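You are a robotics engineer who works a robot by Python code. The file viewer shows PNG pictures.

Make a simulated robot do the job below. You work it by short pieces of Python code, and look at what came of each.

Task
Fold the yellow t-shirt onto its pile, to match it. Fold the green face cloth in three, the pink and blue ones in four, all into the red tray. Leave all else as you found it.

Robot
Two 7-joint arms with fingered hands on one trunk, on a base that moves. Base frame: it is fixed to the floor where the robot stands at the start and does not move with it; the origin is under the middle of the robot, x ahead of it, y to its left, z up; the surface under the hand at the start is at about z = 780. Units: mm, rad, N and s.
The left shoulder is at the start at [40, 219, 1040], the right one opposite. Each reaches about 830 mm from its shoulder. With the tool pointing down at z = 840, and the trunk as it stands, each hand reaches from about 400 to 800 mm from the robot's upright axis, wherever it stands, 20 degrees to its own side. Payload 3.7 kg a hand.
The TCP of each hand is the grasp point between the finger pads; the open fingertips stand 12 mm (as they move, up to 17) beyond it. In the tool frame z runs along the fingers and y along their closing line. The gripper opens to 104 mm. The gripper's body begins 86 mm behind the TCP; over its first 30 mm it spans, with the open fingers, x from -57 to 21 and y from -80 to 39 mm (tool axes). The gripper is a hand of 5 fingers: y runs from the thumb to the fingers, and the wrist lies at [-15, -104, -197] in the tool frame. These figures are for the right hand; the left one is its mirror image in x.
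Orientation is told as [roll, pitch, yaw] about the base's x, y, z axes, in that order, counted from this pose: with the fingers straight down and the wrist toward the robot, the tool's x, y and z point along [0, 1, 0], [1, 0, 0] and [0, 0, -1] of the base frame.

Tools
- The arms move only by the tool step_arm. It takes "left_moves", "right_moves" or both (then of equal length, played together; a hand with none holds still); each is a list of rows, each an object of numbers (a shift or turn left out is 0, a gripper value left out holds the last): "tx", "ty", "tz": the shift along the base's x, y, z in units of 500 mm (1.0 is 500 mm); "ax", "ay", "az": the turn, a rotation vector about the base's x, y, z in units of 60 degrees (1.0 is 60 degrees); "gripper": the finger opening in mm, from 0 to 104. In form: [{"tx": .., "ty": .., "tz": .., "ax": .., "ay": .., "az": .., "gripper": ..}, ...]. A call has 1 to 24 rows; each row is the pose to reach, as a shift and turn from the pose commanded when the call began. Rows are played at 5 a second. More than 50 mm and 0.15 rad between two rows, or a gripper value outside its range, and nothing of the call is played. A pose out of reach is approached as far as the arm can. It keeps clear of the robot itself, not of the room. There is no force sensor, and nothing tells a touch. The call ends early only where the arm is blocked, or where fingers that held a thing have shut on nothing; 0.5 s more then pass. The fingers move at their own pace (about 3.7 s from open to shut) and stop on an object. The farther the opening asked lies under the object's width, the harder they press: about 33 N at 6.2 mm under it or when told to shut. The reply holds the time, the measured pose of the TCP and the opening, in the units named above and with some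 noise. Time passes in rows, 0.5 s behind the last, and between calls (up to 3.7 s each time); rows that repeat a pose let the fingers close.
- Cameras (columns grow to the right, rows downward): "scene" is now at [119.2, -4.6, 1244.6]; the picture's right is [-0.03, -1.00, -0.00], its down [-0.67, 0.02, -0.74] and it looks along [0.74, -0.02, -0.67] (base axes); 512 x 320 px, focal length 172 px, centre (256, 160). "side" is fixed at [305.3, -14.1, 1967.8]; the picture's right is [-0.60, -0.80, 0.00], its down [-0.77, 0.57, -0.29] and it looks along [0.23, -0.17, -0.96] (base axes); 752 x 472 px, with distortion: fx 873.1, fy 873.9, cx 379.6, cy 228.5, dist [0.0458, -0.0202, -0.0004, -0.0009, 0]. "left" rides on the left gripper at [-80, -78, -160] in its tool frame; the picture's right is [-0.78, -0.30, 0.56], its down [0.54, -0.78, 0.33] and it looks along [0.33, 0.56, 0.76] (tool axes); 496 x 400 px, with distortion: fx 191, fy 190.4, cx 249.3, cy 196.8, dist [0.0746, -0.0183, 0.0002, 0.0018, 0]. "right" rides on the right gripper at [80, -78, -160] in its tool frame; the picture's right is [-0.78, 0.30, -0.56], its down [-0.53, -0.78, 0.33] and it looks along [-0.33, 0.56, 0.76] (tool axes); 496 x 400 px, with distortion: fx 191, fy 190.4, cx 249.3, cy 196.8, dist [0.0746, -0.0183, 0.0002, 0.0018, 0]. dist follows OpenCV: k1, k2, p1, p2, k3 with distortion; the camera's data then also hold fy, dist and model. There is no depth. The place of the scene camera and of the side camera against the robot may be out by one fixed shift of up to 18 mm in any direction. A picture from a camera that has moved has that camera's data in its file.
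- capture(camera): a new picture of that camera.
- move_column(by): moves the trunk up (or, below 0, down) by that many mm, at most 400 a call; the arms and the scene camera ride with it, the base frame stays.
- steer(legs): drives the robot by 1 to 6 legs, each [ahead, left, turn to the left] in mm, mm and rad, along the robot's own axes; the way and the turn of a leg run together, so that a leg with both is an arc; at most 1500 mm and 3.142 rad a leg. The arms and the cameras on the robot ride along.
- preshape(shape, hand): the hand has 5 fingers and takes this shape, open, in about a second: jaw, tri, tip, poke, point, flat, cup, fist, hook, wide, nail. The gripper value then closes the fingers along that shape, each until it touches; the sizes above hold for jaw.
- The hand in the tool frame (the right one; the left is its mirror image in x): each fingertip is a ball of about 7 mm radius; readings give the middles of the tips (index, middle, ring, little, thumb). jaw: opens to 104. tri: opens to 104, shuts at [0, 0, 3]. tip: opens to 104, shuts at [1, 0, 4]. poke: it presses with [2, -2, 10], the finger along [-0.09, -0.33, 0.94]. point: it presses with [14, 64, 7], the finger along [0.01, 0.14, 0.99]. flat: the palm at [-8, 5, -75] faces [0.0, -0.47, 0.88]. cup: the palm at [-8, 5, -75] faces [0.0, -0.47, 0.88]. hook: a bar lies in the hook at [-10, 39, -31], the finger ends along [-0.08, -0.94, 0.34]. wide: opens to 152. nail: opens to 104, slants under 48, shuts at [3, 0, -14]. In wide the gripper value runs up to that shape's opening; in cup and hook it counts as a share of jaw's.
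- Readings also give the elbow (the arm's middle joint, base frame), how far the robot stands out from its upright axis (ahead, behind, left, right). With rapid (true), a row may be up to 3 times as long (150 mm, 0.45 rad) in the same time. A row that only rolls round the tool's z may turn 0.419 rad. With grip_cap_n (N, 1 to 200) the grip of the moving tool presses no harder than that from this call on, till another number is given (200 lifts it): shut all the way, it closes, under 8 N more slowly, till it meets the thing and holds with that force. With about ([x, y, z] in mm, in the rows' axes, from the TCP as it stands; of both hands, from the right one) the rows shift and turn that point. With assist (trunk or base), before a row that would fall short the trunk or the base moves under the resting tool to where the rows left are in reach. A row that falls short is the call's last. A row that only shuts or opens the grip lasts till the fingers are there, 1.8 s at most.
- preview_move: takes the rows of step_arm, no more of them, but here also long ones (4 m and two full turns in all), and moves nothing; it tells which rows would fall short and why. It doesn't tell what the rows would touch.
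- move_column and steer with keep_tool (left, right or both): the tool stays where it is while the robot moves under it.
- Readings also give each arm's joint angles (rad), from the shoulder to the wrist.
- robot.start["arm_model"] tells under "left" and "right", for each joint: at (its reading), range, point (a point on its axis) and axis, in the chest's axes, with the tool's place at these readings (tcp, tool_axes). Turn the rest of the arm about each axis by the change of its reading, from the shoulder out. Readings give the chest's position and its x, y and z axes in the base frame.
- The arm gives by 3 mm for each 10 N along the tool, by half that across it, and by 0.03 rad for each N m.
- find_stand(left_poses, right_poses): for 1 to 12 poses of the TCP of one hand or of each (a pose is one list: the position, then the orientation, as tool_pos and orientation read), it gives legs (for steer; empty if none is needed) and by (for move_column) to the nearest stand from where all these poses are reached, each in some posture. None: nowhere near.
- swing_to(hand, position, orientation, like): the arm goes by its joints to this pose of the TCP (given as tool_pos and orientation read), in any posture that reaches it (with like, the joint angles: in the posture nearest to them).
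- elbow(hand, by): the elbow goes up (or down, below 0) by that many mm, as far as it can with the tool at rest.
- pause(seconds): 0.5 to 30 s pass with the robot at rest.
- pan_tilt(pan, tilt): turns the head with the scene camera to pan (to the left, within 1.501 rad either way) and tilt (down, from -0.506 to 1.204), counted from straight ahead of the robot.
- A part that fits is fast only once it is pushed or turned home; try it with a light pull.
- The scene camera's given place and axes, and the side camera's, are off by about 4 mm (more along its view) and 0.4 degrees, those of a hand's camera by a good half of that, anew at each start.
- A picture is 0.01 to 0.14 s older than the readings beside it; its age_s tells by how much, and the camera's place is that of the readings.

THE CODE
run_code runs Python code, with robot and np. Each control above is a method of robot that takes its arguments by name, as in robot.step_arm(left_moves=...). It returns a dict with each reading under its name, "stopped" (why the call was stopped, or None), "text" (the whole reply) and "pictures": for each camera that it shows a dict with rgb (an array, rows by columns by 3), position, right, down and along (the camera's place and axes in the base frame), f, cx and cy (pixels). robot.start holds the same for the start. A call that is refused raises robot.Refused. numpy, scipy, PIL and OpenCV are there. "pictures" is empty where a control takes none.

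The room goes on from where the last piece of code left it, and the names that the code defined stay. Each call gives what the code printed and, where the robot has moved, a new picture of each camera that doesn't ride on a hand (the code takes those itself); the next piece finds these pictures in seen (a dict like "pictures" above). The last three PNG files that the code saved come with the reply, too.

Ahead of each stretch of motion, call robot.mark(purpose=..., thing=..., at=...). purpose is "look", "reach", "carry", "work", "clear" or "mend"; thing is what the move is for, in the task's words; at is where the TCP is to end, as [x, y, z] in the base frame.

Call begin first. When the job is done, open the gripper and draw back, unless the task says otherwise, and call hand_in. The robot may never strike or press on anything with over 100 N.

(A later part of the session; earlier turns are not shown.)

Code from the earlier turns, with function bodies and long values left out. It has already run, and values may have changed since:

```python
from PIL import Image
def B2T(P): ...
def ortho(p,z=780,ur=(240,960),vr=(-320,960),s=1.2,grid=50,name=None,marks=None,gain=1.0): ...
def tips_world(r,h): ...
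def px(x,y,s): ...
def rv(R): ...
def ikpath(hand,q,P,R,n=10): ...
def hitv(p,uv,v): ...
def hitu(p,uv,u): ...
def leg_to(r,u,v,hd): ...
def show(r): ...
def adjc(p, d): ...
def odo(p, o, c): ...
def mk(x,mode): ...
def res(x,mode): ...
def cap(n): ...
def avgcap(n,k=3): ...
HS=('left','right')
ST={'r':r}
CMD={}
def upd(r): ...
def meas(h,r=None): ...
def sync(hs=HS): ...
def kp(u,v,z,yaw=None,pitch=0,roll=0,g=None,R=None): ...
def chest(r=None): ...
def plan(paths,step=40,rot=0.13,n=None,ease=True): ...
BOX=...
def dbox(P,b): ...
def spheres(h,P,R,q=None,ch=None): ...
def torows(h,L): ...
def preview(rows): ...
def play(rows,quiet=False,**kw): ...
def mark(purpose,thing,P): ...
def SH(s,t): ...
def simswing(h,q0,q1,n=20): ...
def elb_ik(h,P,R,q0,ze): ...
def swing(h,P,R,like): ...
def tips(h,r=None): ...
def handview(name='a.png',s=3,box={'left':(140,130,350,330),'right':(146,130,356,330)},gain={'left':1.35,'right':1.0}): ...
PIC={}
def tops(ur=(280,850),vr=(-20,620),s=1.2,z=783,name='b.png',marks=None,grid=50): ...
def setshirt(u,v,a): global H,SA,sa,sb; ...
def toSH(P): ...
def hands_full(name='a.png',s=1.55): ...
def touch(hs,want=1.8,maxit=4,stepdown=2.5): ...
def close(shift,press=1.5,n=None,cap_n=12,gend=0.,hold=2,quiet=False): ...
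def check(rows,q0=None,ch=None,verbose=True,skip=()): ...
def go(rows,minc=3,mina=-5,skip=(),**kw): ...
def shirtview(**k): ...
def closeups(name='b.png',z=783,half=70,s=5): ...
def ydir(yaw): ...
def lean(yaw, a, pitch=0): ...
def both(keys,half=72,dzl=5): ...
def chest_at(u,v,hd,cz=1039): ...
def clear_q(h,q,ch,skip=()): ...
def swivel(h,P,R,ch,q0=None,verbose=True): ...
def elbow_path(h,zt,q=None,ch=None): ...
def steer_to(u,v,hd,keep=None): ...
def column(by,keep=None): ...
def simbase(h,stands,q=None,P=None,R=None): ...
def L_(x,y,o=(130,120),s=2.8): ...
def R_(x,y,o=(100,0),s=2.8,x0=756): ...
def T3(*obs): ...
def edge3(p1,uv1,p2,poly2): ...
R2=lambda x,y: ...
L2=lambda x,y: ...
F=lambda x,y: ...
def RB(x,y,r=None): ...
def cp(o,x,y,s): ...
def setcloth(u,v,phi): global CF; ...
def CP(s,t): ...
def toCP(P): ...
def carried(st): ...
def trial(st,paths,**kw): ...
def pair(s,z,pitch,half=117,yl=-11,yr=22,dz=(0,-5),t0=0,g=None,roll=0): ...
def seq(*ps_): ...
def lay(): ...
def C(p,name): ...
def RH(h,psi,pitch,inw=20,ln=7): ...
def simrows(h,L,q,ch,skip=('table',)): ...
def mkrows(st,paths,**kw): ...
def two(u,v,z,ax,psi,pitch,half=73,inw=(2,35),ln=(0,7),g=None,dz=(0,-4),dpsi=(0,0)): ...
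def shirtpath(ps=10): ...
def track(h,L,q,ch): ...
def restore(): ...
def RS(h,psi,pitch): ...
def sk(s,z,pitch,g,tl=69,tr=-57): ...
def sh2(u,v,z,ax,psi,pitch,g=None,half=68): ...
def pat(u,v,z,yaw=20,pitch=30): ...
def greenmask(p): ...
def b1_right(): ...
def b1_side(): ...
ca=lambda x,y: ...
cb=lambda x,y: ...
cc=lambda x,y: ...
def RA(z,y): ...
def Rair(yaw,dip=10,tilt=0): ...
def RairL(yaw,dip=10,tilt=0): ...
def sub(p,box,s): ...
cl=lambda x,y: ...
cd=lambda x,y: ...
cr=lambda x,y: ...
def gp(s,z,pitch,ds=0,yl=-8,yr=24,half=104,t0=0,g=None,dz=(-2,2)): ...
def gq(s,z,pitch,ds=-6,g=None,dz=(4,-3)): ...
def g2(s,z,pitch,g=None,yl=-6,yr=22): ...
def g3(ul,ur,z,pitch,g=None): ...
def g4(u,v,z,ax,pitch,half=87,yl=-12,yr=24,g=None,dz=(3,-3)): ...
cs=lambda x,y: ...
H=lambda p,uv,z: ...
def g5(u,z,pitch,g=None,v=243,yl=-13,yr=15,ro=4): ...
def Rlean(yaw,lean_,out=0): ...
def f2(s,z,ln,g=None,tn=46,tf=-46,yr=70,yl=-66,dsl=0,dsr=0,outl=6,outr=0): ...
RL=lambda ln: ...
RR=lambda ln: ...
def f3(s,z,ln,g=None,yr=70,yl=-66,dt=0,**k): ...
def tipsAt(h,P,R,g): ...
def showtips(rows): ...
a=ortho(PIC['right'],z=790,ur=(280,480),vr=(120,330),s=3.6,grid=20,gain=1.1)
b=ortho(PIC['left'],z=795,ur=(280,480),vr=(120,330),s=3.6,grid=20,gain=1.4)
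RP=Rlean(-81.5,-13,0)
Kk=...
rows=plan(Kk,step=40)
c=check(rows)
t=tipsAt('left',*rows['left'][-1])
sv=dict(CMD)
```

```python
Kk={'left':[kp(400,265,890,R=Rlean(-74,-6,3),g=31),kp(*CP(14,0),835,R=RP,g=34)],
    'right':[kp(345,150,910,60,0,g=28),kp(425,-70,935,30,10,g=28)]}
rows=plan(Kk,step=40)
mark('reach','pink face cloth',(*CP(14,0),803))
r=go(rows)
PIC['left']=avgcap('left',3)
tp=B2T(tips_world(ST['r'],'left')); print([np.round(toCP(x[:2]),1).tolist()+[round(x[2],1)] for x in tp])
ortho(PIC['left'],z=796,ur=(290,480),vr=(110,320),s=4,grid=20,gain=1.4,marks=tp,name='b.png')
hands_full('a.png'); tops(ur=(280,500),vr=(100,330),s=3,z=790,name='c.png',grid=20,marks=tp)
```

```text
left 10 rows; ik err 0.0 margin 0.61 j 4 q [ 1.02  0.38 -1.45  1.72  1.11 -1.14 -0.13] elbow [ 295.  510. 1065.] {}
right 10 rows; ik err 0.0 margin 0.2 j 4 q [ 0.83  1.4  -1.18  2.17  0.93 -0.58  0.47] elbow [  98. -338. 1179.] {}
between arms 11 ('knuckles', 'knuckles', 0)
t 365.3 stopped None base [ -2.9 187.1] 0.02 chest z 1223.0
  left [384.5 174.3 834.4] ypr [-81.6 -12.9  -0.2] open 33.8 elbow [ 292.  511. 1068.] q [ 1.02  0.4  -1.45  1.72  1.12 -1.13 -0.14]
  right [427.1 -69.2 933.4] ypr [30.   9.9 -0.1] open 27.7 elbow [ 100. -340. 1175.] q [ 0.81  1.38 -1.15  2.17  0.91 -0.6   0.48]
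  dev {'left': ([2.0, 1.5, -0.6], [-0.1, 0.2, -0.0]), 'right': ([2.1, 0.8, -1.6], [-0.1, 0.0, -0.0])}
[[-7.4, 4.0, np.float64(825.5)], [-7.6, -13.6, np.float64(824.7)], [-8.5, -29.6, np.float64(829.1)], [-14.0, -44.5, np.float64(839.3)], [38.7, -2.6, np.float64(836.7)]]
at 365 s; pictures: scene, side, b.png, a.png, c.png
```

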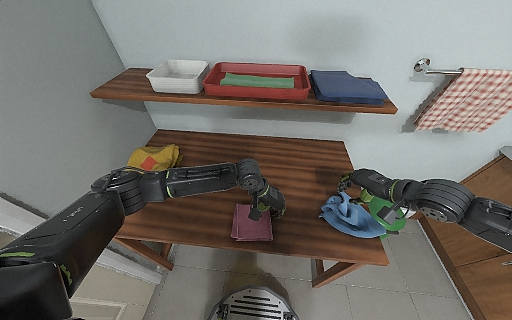

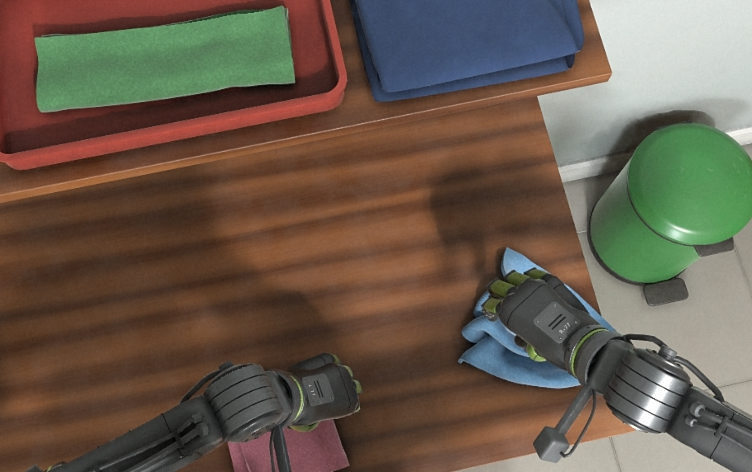

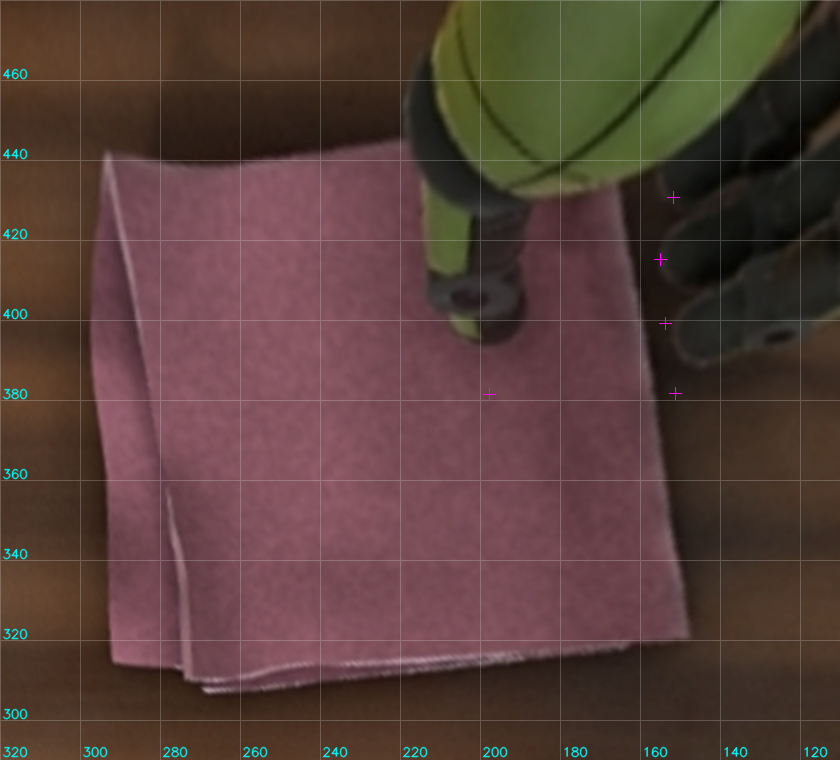

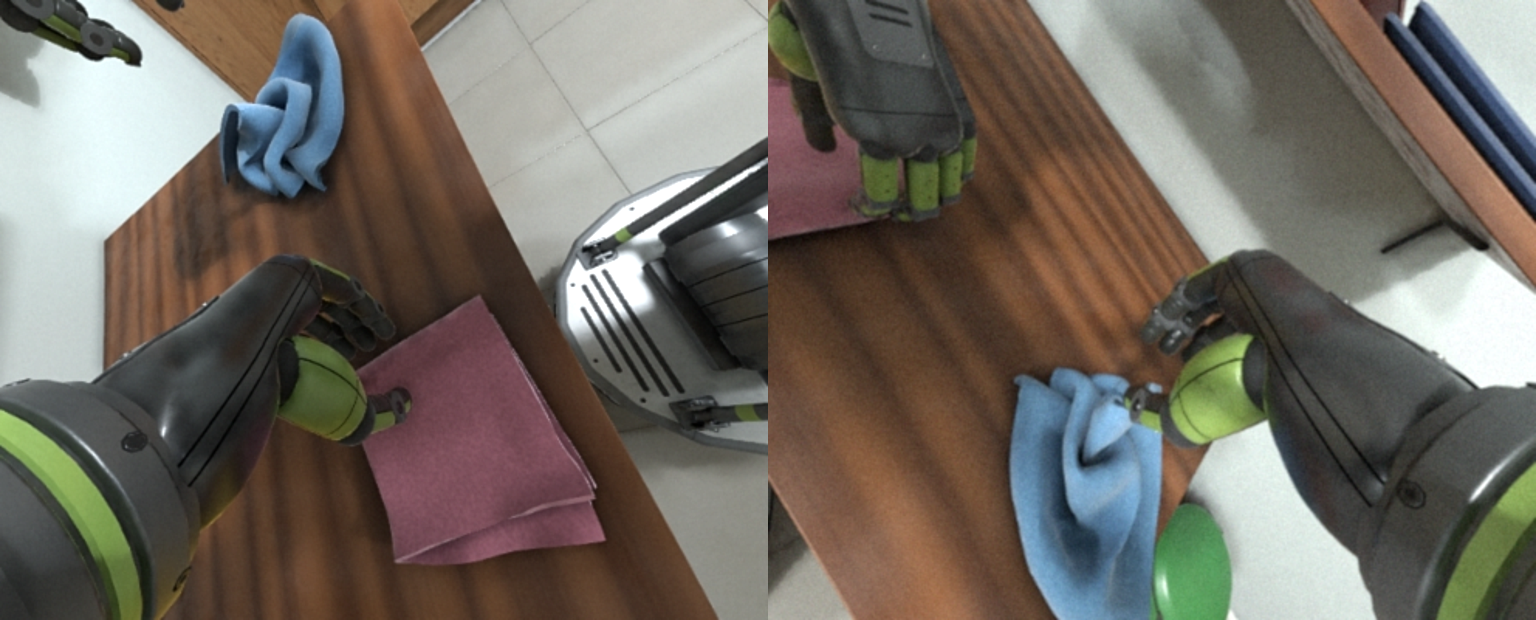

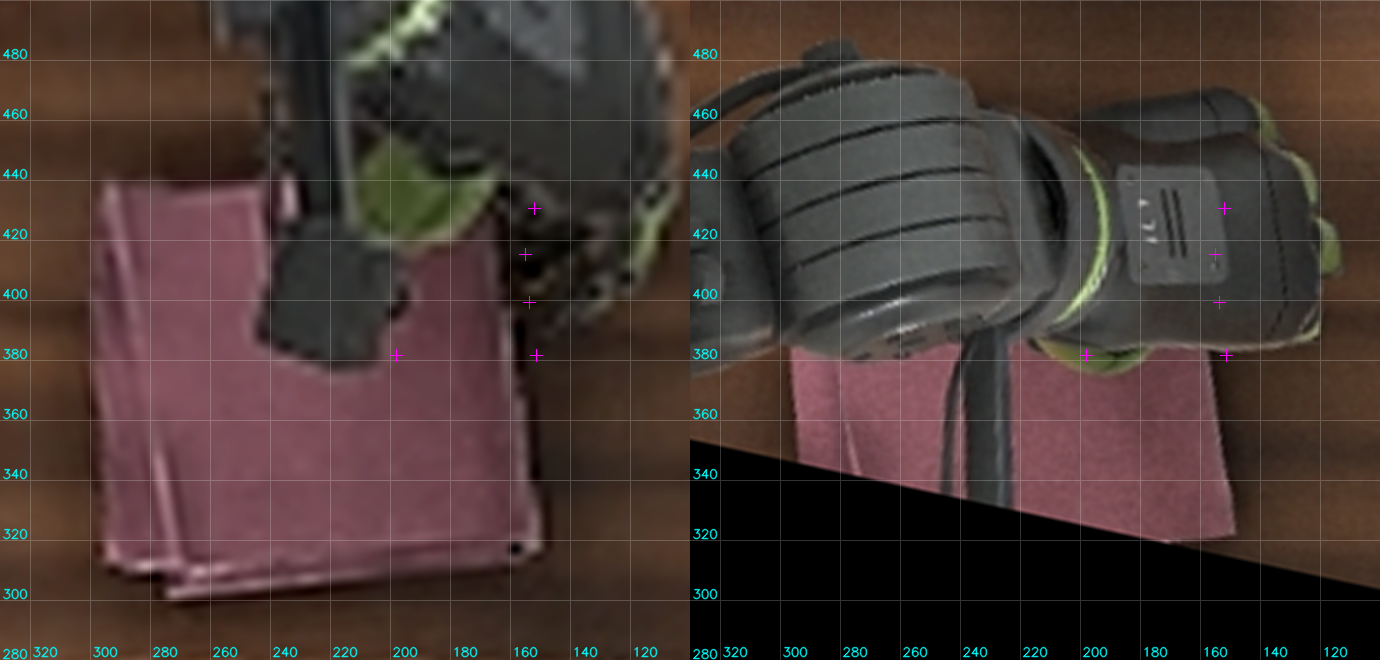

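```python
rows=plan({'left':[kp(*CP(10,0),812,R=RP),kp(*CP(10,0),802,R=RP)]},step=[14,6])
r=go(rows); touch(['left'])
PIC['left']=avgcap('left',3)
tp=B2T(tips_world(ST['r'],'left'))
ortho(PIC['left'],z=796,ur=(290,480),vr=(110,320),s=4,grid=20,gain=1.4,marks=tp,name='b.png'); handview('a.png')
```

```text
left 4 rows; ik err 0.2 margin 0.77 j 2 q [ 0.97  0.36 -1.48  1.64  1.07 -1.07 -0.17] elbow [ 288.  501. 1054.] {}
between arms 177 ('knuckles', 'knuckles', 0)
t 366.5 stopped None base [ -2.9 187.1] 0.02 chest z 1223.0
  left [385.  169.9 802.4] ypr [-81.6 -12.9  -0.3] open 34.6 elbow [ 286.  503. 1054.] q [ 0.97  0.37 -1.47  1.64  1.08 -1.07 -0.18]
  right [427.  -69.1 933.5] ypr [30.1  9.9 -0.1] open 27.7 elbow [ 100. -340. 1175.] q [ 0.81  1.38 -1.15  2.17  0.91 -0.6   0.48]
  dev {'left': ([1.9, 1.0, 0.4], [-0.1, 0.3, -0.0])}
touch {'left': (np.float64(1.6), [792.3, 791.5, 795.9, 806.1, 803.2])}
at 367 s; pictures: scene, side, b.png, a.png
```

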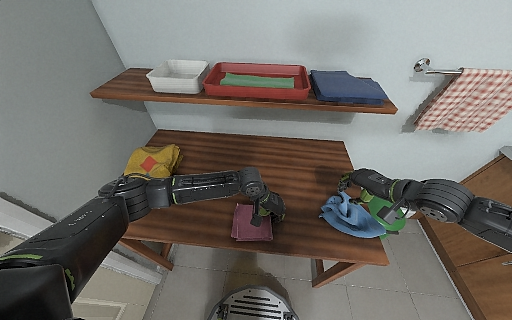

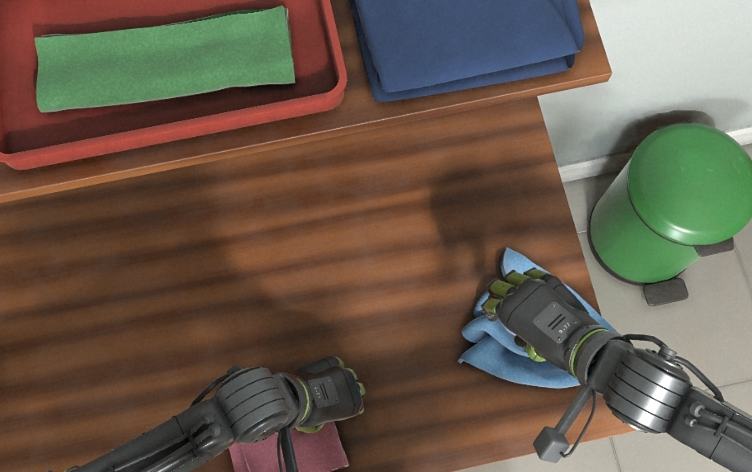

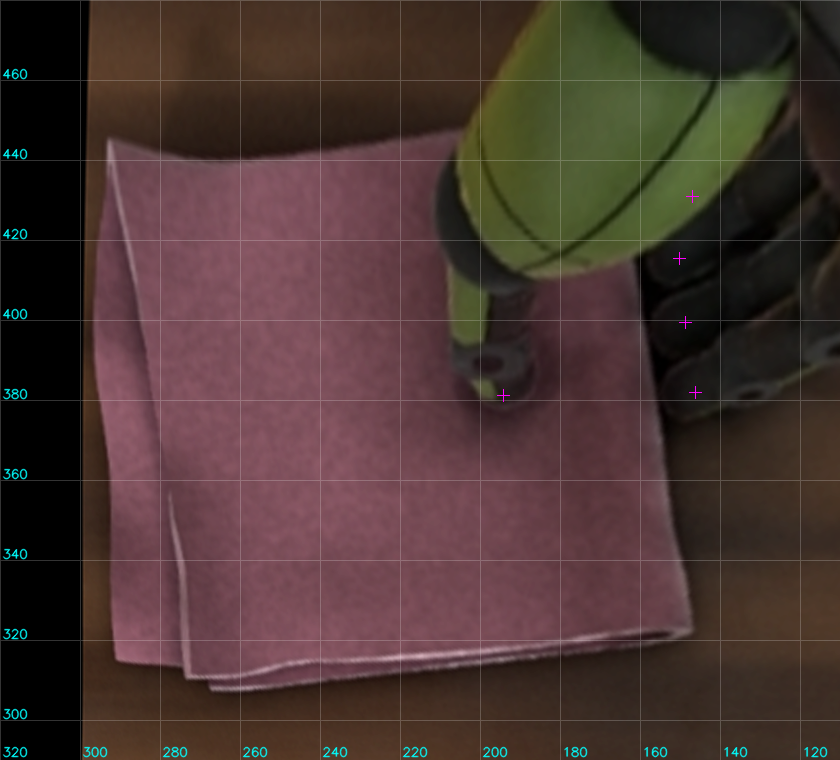

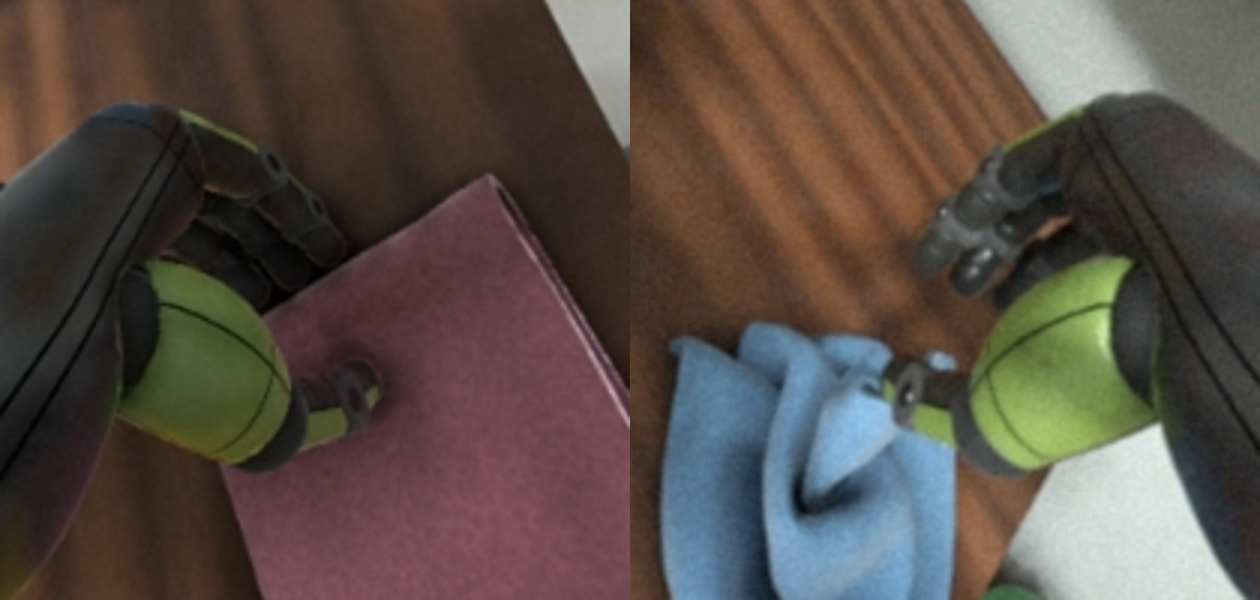

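```python
r=close({'left':-11},press=2.5)
PIC['left']=avgcap('left',3)
tp=B2T(tips_world(ST['r'],'left'))
ortho(PIC['left'],z=796,ur=(290,480),vr=(110,320),s=4,grid=20,gain=1.4,marks=tp,name='b.png'); handview('a.png')
```

```text
t 369.2 stopped None base [ -2.9 187. ] 0.02 chest z 1222.8
  left [383.3 178.9 800.9] ypr [-81.6 -12.7  -0.2] open 17.9 elbow [ 283.  512. 1054.] q [ 0.96  0.4  -1.47  1.66  1.08 -1.06 -0.19]
  right [427.  -69.1 933.5] ypr [30.1 10.  -0.1] open 27.7 elbow [ 101. -339. 1174.] q [ 0.81  1.38 -1.15  2.17  0.91 -0.6   0.48]
  dev {'left': ([1.9, -0.8, 2.3], [-0.4, 0.2, -0.1])}
left opening 17.9 [[-5.6, 13.1, 2.5], [10.6, 13.8, 2.9], [27.9, 10.8, 0.2], [42.4, 12.9, -11.6], [-0.1, -8.7, -0.6]]
at 369 s; pictures: scene, side, b.png, a.png
```

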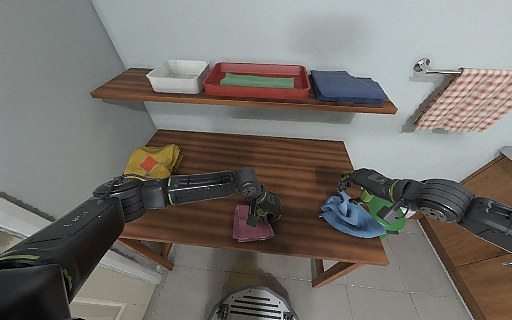

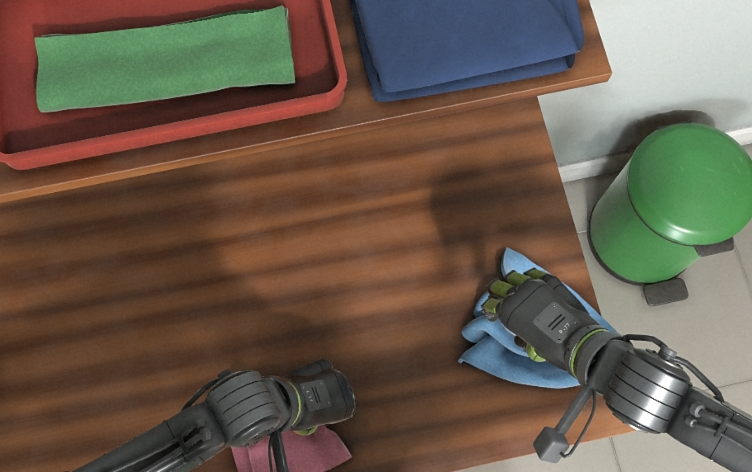

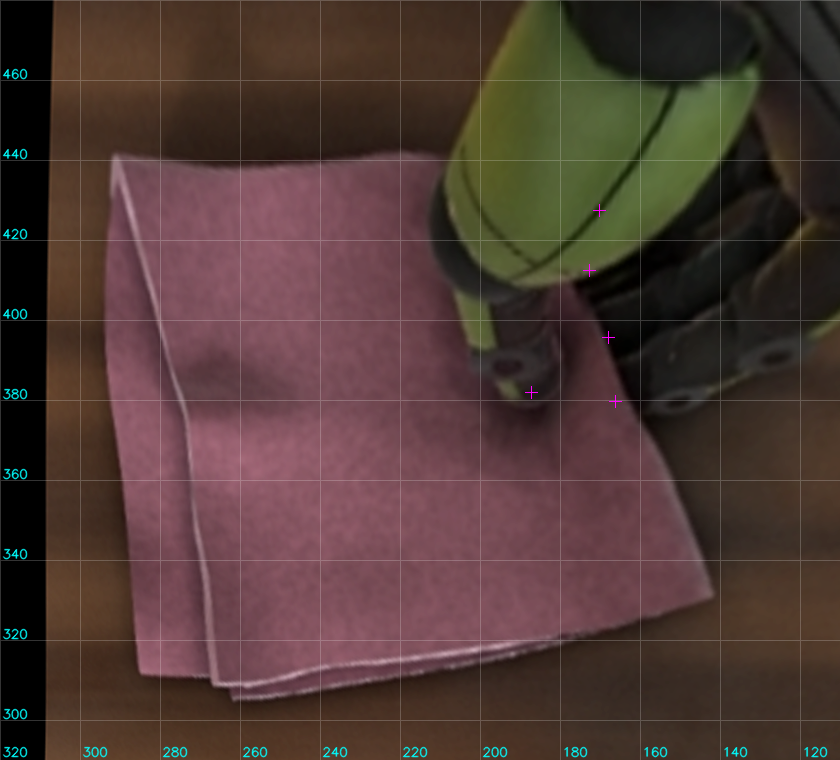

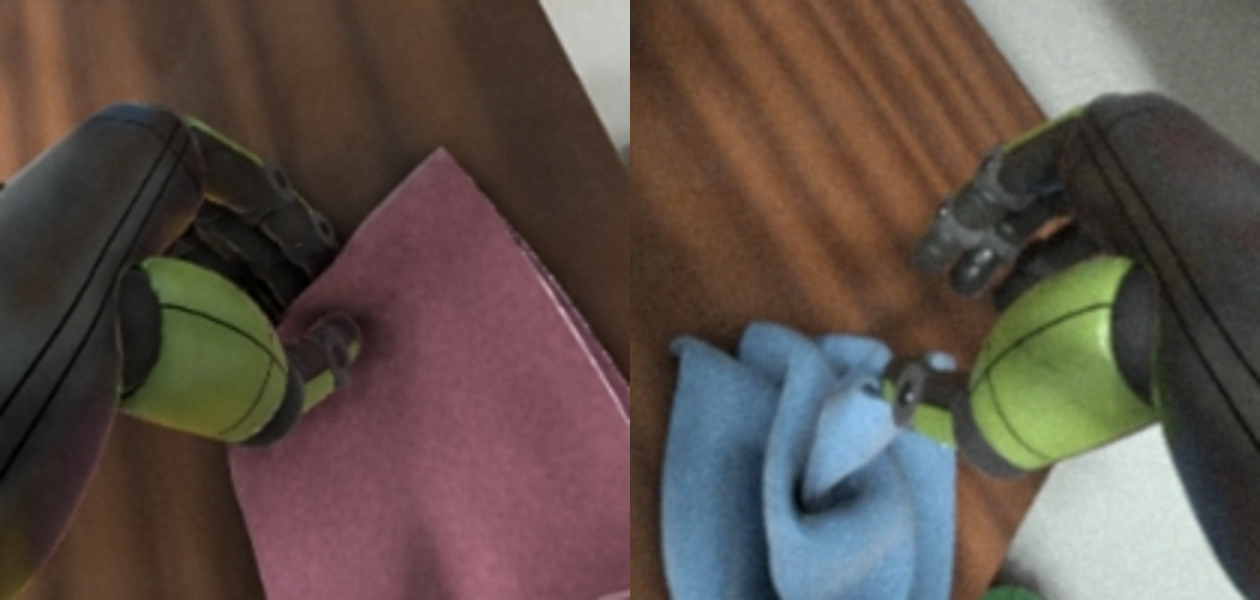

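```python
rows=plan({'left':[kp(*CP(28,0),825,R=Rlean(-81.5,-13,0)),kp(*CP(50,0),870,R=Rlean(-81.5,-11,0)),kp(*CP(85,0),915,R=Rlean(-80,-5,0)),kp(*CP(105,-4),950,R=Rlean(-76,0,0))]},step=[13,20,24,24])
mark('carry','pink face cloth',(803,321,1176))
r=go(rows)
hands_full('a.png'); Image.fromarray(sub(avgcap('scene',3),(170,150,310,260),7)).save('b.png')
```

```text
left 9 rows; ik err 0.1 margin 0.41 j 4 q [ 1.05  0.84 -1.23  2.11  1.35 -1.05 -0.16] elbow [ 235.  631. 1118.] {}
between arms 191 ('knuckles', 'knuckles', 2)
t 371.5 stopped None base [ -2.9 187.1] 0.02 chest z 1222.9
  left [374.5 265.8 950. ] ypr [-76.1   0.1  -0.3] open 8.7 elbow [ 233.  633. 1119.] q [ 1.06  0.85 -1.23  2.1   1.37 -1.05 -0.18]
  right [426.9 -68.4 933.4] ypr [30.1  9.9 -0.1] open 27.7 elbow [ 100. -339. 1175.] q [ 0.81  1.38 -1.15  2.17  0.91 -0.6   0.48]
  dev {'left': ([1.5, 2.3, 0.0], [-0.2, 0.3, -0.1])}
at 373 s; pictures: scene, side, a.png, b.png
```

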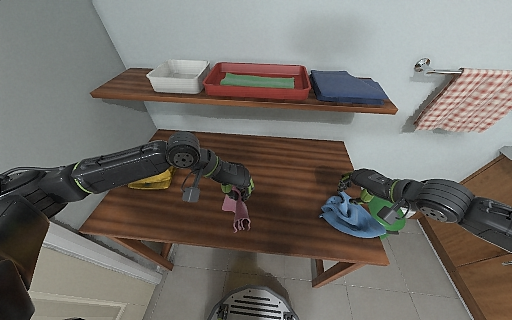

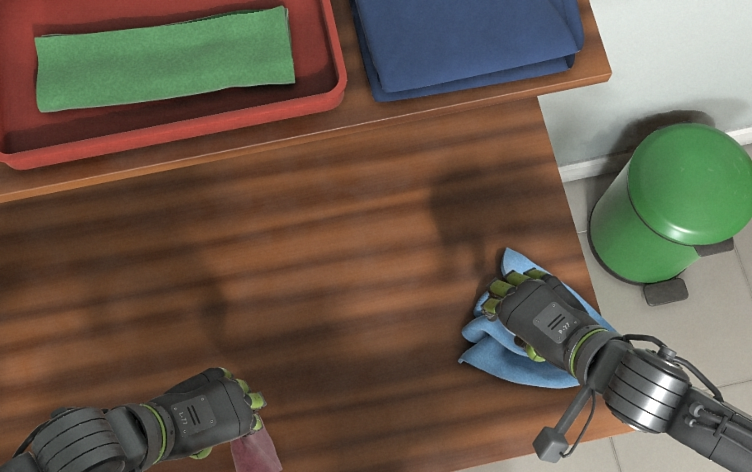

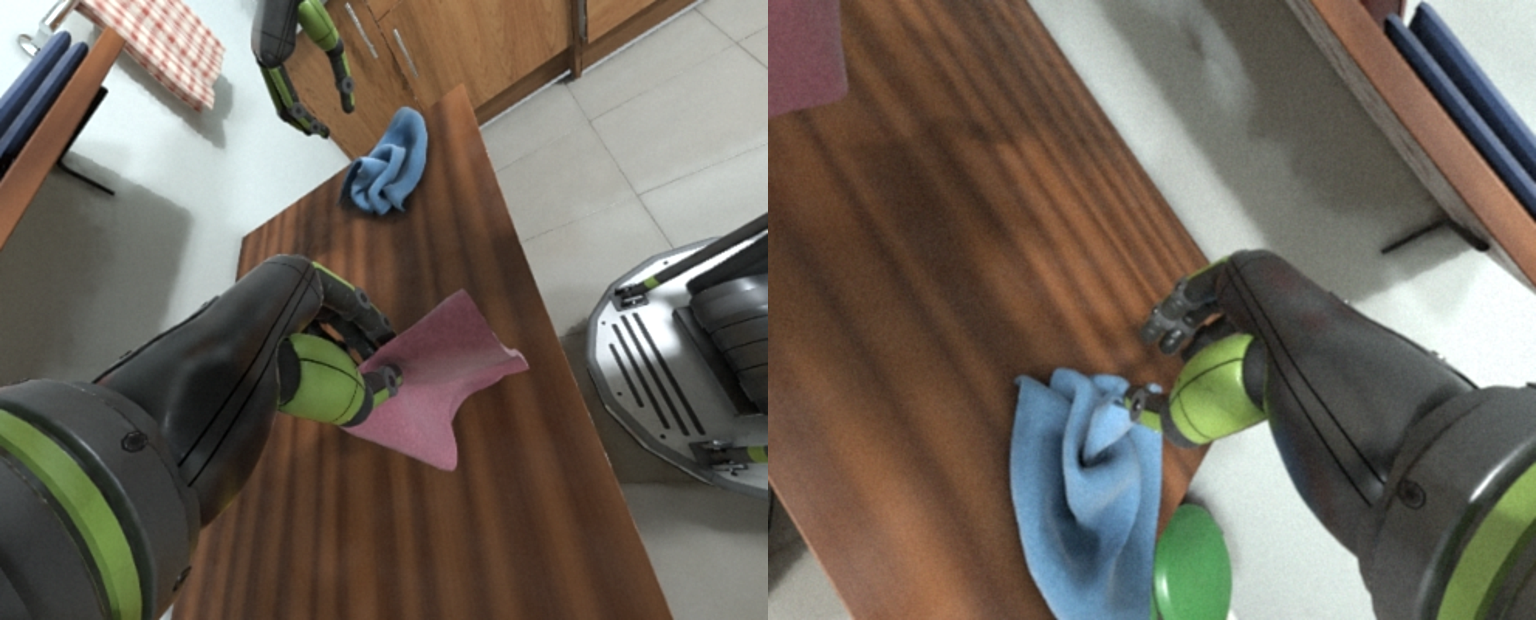

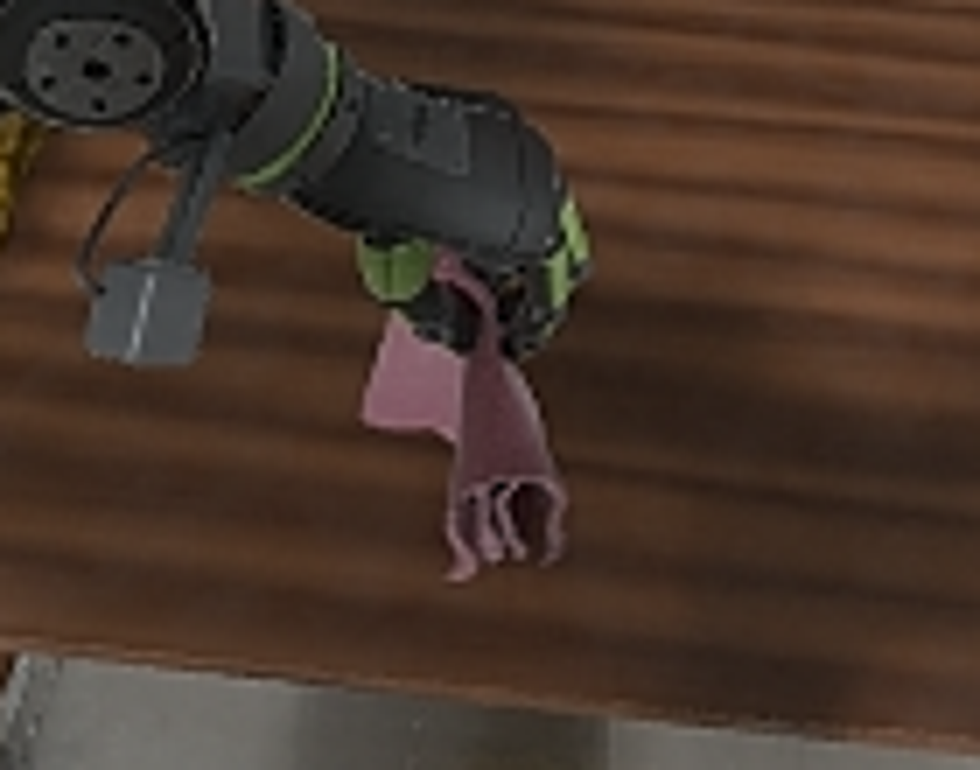

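```python
PIC['left']=avgcap('left',4); PIC['side']=avgcap('side',2); PIC['scene']=avgcap('scene',4)
a=np.clip(sub(PIC['left'],(200,170,360,320),5)*1.3,0,255).astype(np.uint8); b=sub(PIC['side'],(180,378,300,472),8)[:750]
Image.fromarray(np.hstack([a,b])).save('a.png')
a=ortho(PIC['scene'],z=1161,ur=(620,900),vr=(40,460),s=1.8,gain=1.2,grid=20); b=ortho(PIC['side'],z=1161,ur=(620,900),vr=(40,460),s=1.8,grid=20)
c=ortho(PIC['scene'],z=1140,ur=(620,900),vr=(40,460),s=1.8,gain=1.2,grid=20); d=ortho(PIC['side'],z=1140,ur=(620,900),vr=(40,460),s=1.8,grid=20)
Image.fromarray(np.vstack([np.hstack([a,b]),np.hstack([c,d])])).save('b.png')
print(ST['r']['left_fingertips'])
```

```text
[[-5.8, 12.2, 4.7], [11.2, 13.0, 4.4], [27.3, 7.5, -0.1], [43.1, 7.6, -12.5], [0.1, -8.5, 2.0]]
at 373 s; pictures: a.png, b.png
```

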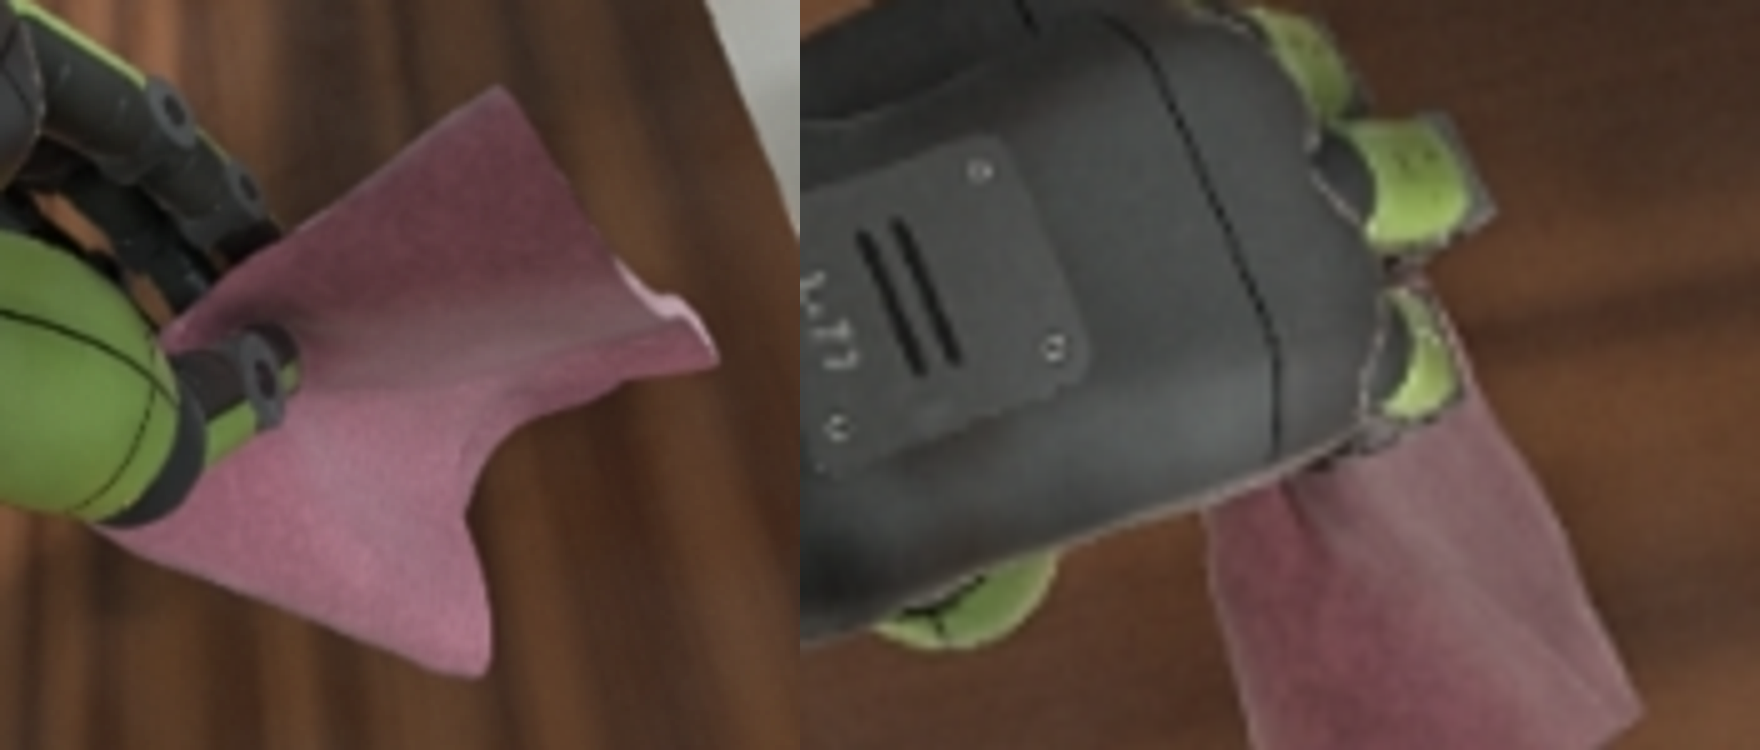

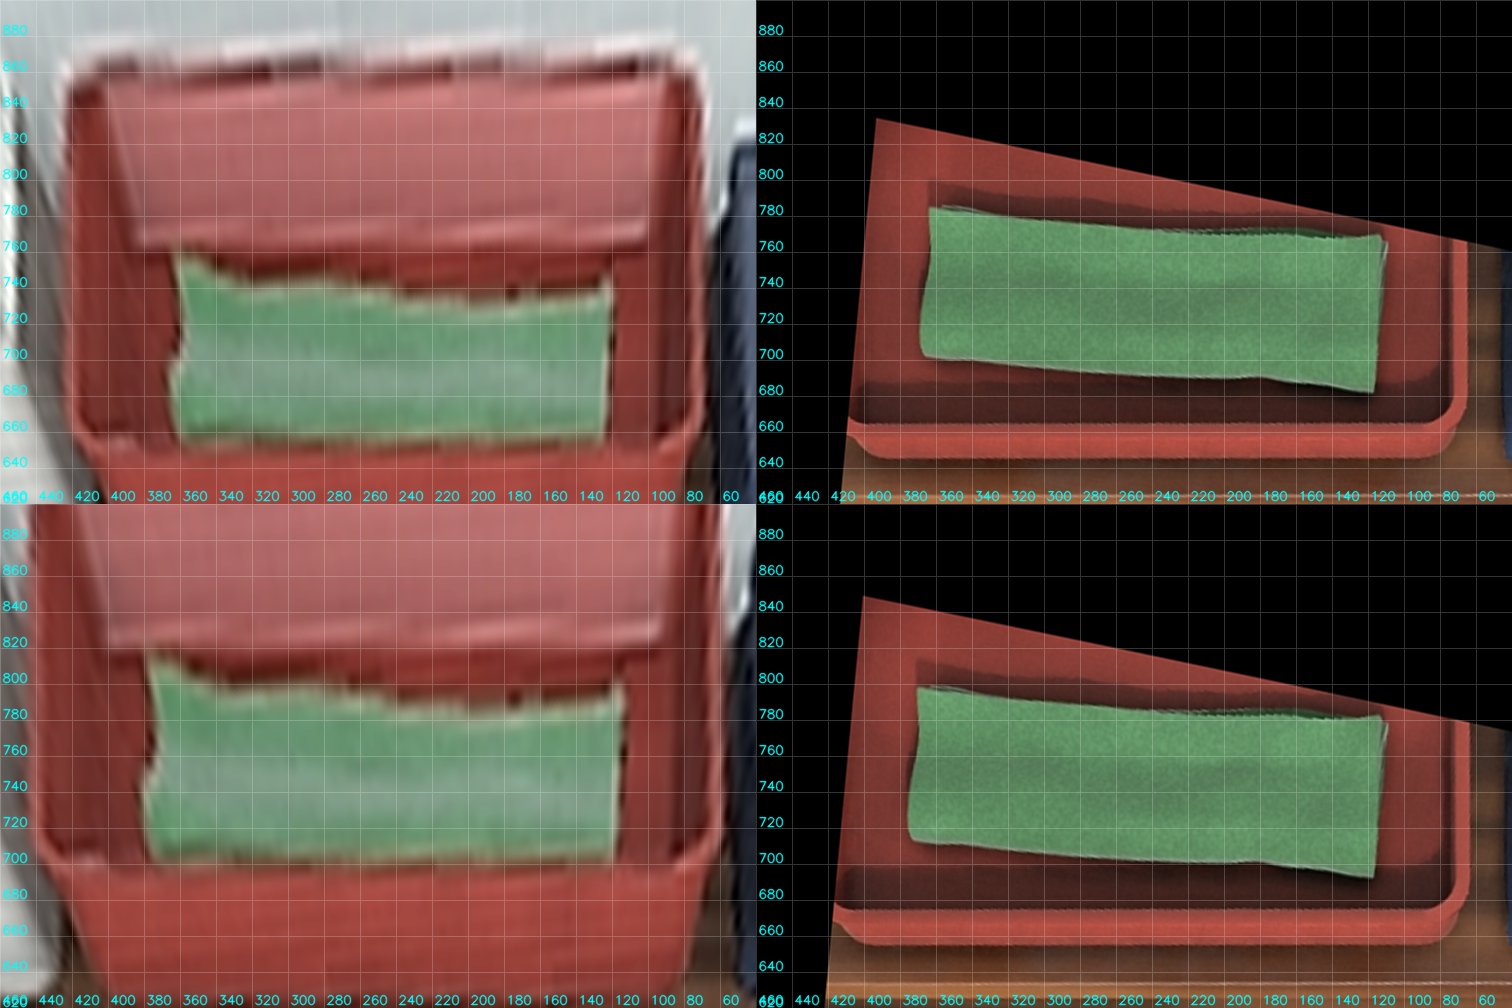

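```python
rows=plan({'left':[kp(400,290,1010,-58,5),kp(470,325,1180,-18,15),kp(525,322,1285,0,20)]},step=36)
c=check(rows)
sv=dict(CMD); CMD['left']=rows['left'][-1]
cm,ch=carried((90,187,0)); CMD.update(sv)
check({h:[cm[h]] for h in HS},q0={'left':c['left']},ch=ch)
r=go(rows)
r=steer_to(90,187,0)
hands_full('a.png'); PIC['scene']=avgcap('scene',3); PIC['side']=cap('side'); Image.fromarray(sub(PIC['scene'],(120,20,340,190),5)).save('b.png')
```

```text
left 12 rows; ik err 0.0 margin 0.26 j 4 q [ 1.72  0.61 -1.02  1.88  0.93 -1.74  1.02] elbow [ 301.  576. 1274.] {}
between arms 272 ('knuckles', 'cam', 0)
left 1 rows; ik err 0.0 margin 0.26 j 6 q [ 1.72  0.61 -1.02  1.88  0.93 -1.74  1.02] elbow [ 396.  575. 1274.] {}
right 1 rows; ik err 0.0 margin 0.35 j 4 q [ 0.8   1.39 -1.16  2.17  0.92 -0.59  0.47] elbow [ 192. -340. 1178.] {}
between arms 394 ('cam', 'cam', 0)
left 12 rows; ik err 0.0 margin 0.26 j 4 q [ 1.72  0.61 -1.02  1.88  0.93 -1.74  1.02] elbow [ 301.  576. 1274.] {}
between arms 272 ('knuckles', 'cam', 0)
t 376.2 stopped None base [ -2.9 187.1] 0.02 chest z 1221.9
  left [ 526.7  322.9 1284.4] ypr [-0.2 20.   0. ] open 7.6 elbow [ 300.  576. 1271.] q [ 1.71  0.61 -1.    1.88  0.93 -1.75  1.  ]
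  right [426.9 -68.5 933.4] ypr [30.1  9.9 -0.1] open 27.7 elbow [ 100. -340. 1174.] q [ 0.81  1.38 -1.15  2.17  0.91 -0.6   0.48]
  dev {'left': ([1.7, 0.9, -0.6], [0.0, 0.0, -0.2])}
t 378.1 stopped None base [ 88.9 188.6] 0.19 chest z 1221.9
  left [ 620.1  324.  1284.2] ypr [-0.2 20.   0. ] open 7.6 elbow [ 392.  578. 1271.] q [ 1.71  0.61 -1.    1.88  0.93 -1.74  1.  ]
  right [520.6 -67.7 933.2] ypr [30.1  9.9 -0.1] open 27.7 elbow [ 192. -339. 1175.] q [ 0.81  1.38 -1.15  2.17  0.91 -0.6   0.48]
at 380 s; pictures: scene, side, a.png, b.png
```

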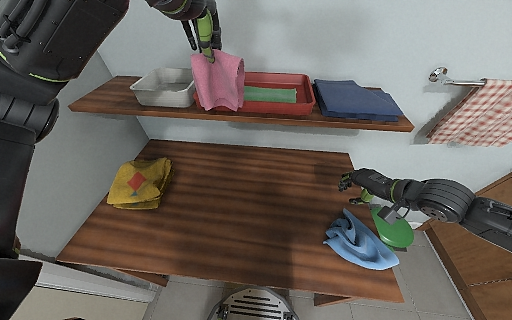

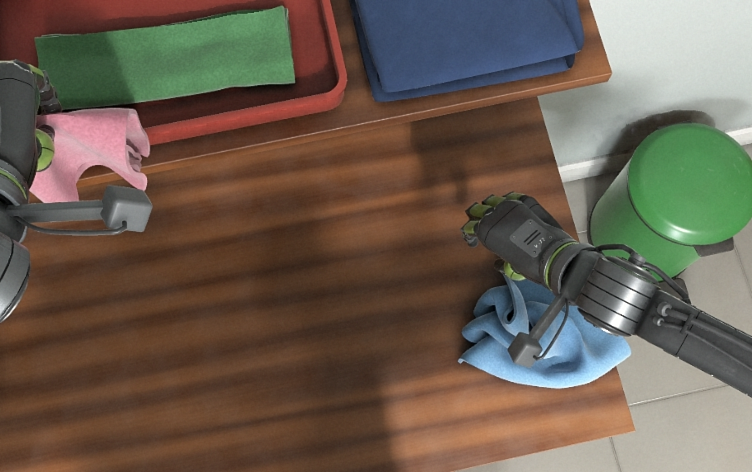

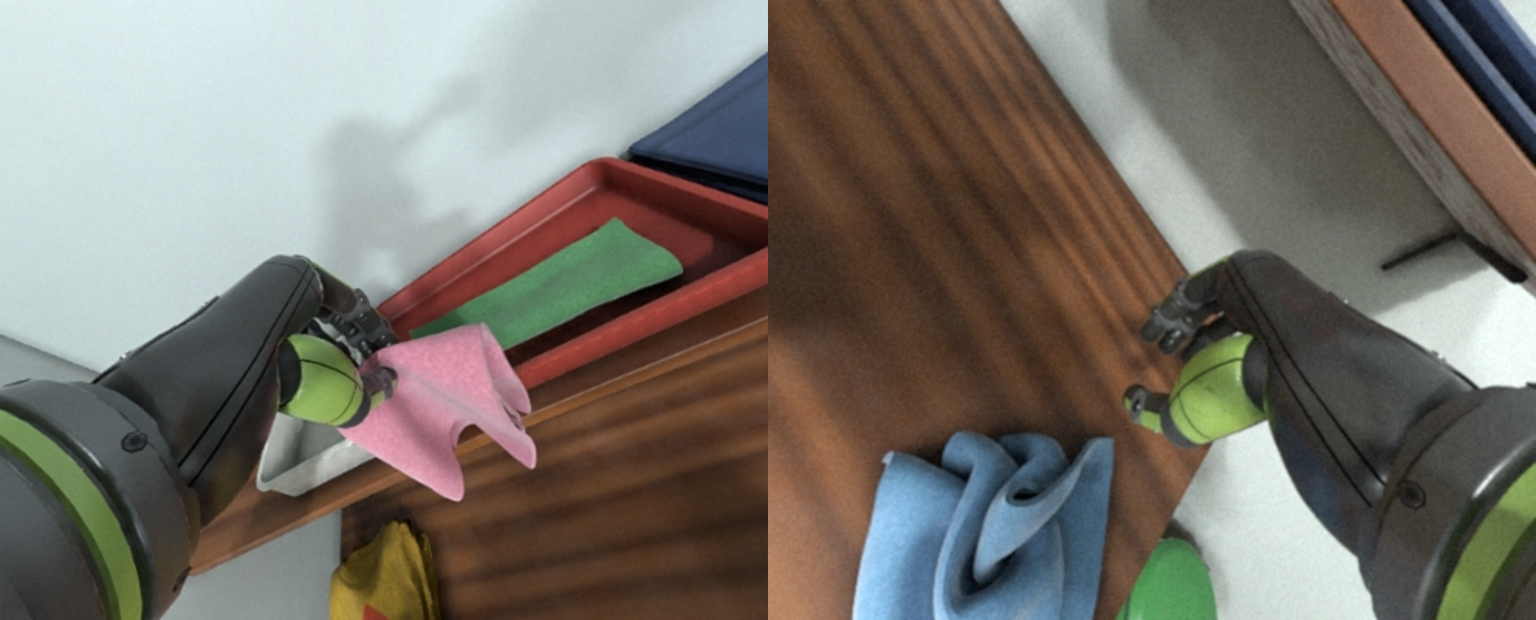

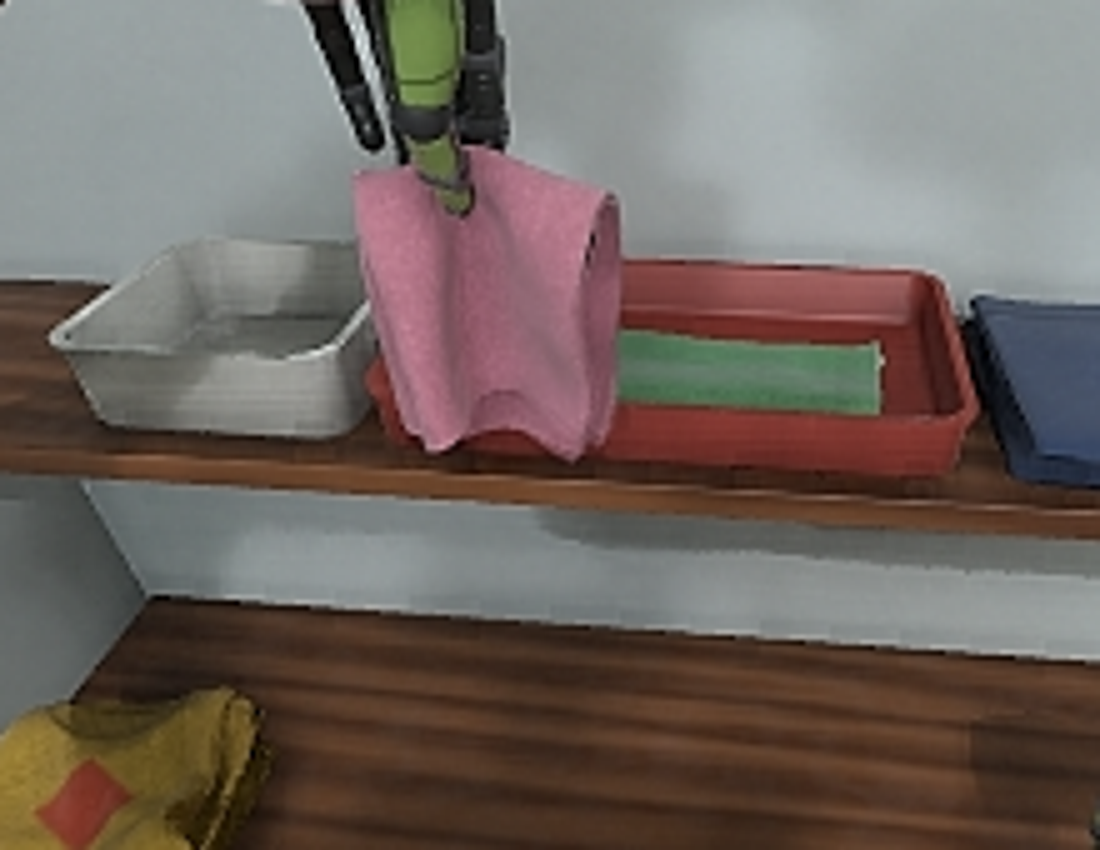

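```python
S=PIC['scene']; L=PIC['left']; D=PIC['side']
print('right corner',T3((S,cp((120,20),573,460,5)),(L,px(533,467,1.55)),(D,(145,190))))
print('left corner',T3((S,cp((120,20),432,451,5)),(L,px(459,499,1.55))))
print('mid edge',T3((S,cp((120,20),505,430,5)),(L,px(470,424,1.55)),(D,(98,165))))
print('crease right',T3((S,cp((120,20),612,193,5)),(L,px(484,324,1.55)),(D,(134,109))))
a=ortho(L,z=1168,ur=(600,900),vr=(40,460),s=1.8,gain=1.3,grid=20); b=ortho(L,z=1129,ur=(600,900),vr=(40,460),s=1.8,gain=1.3,grid=20)
Image.fromarray(np.hstack([a,b])).save('b.png')
print('green right far',T3((S,cp((120,20),879,345,5)),(L,px(615,219,1.55)),(D,(284,7))))
print('green right near',T3((L,px(682,270,1.55)),(D,(295,83))))
```

```text
right corner (array([ 590.2,  285.5, 1162. ]), [0.9, 12.7, 12.4])
left corner (array([ 574.6,  351.9, 1171.2]), [0.4, 0.4])
mid edge (array([ 637. ,  329. , 1148.7]), [4.5, 4.2, 8.3])
crease right (array([ 625.2,  260.1, 1272.4]), [4.8, 6.5, 7.6])
green right far (array([ 776.8,  113.7, 1144.5]), [1.9, 1.2, 1.8])
green right near (array([ 697.2,  116.5, 1127.2]), [0.8, 0.8])
at 380 s; pictures: b.png
```

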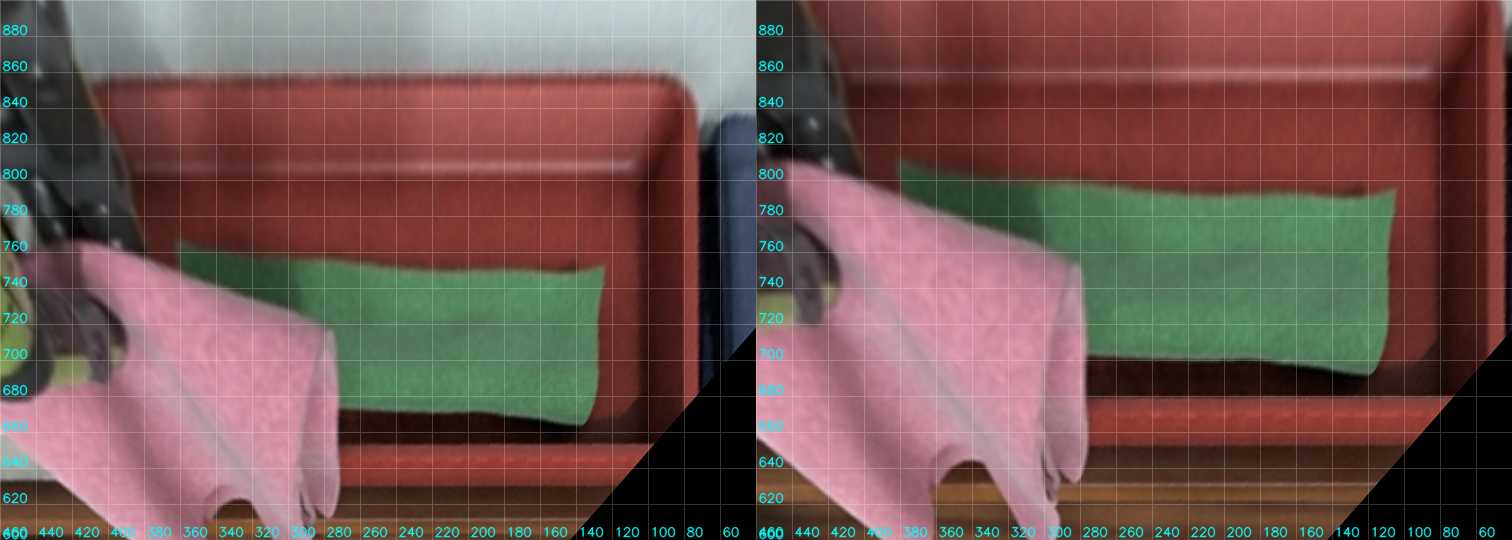

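```python
rows=plan({'left':[kp(615,322,1262,0,14),kp(655,322,1243,0,12),kp(712,322,1228,0,10),kp(762,322,1200,0,7)]},step=[14,18,20,18])
r=go(rows,skip=('tray',))
def traylook():
    for n in ('scene','left','right','side'): PIC[n]=avgcap(n,3)
    a=sub(PIC['scene'],(170,40,330,130),6); b=sub(PIC['side'],(0,0,360,180),3)[:540,:960]
    Image.fromarray(np.vstack([a,b])).save('b.png')
traylook(); Image.fromarray(np.clip(sub(PIC['left'],(160,120,496,400),3)*1.15,0,255).astype(np.uint8)).save('a.png')
```

```text
left 11 rows; ik err 0.0 margin 0.23 j 6 q [ 1.64  0.36 -1.11  1.15  0.92 -1.45  0.67] elbow [ 432.  505. 1252.] {}
between arms 386 ('cam', 'cam', 2)
t 383.2 stopped None base [ 88.7 188.7] 0.19 chest z 1222.1
  left [ 761.5  321.9 1199.8] ypr [ 0.   6.9 -0.1] open 6.5 elbow [ 428.  506. 1252.] q [ 1.64  0.37 -1.1   1.16  0.92 -1.46  0.67]
  right [519.8 -68.  933.5] ypr [30.1  9.9 -0.1] open 27.7 elbow [ 192. -339. 1175.] q [ 0.81  1.38 -1.15  2.17  0.91 -0.6   0.48]
  dev {'left': ([-0.5, -0.1, -0.2], [-0.1, 0.1, 0.0])}
at 383 s; pictures: scene, side, b.png, a.png
```

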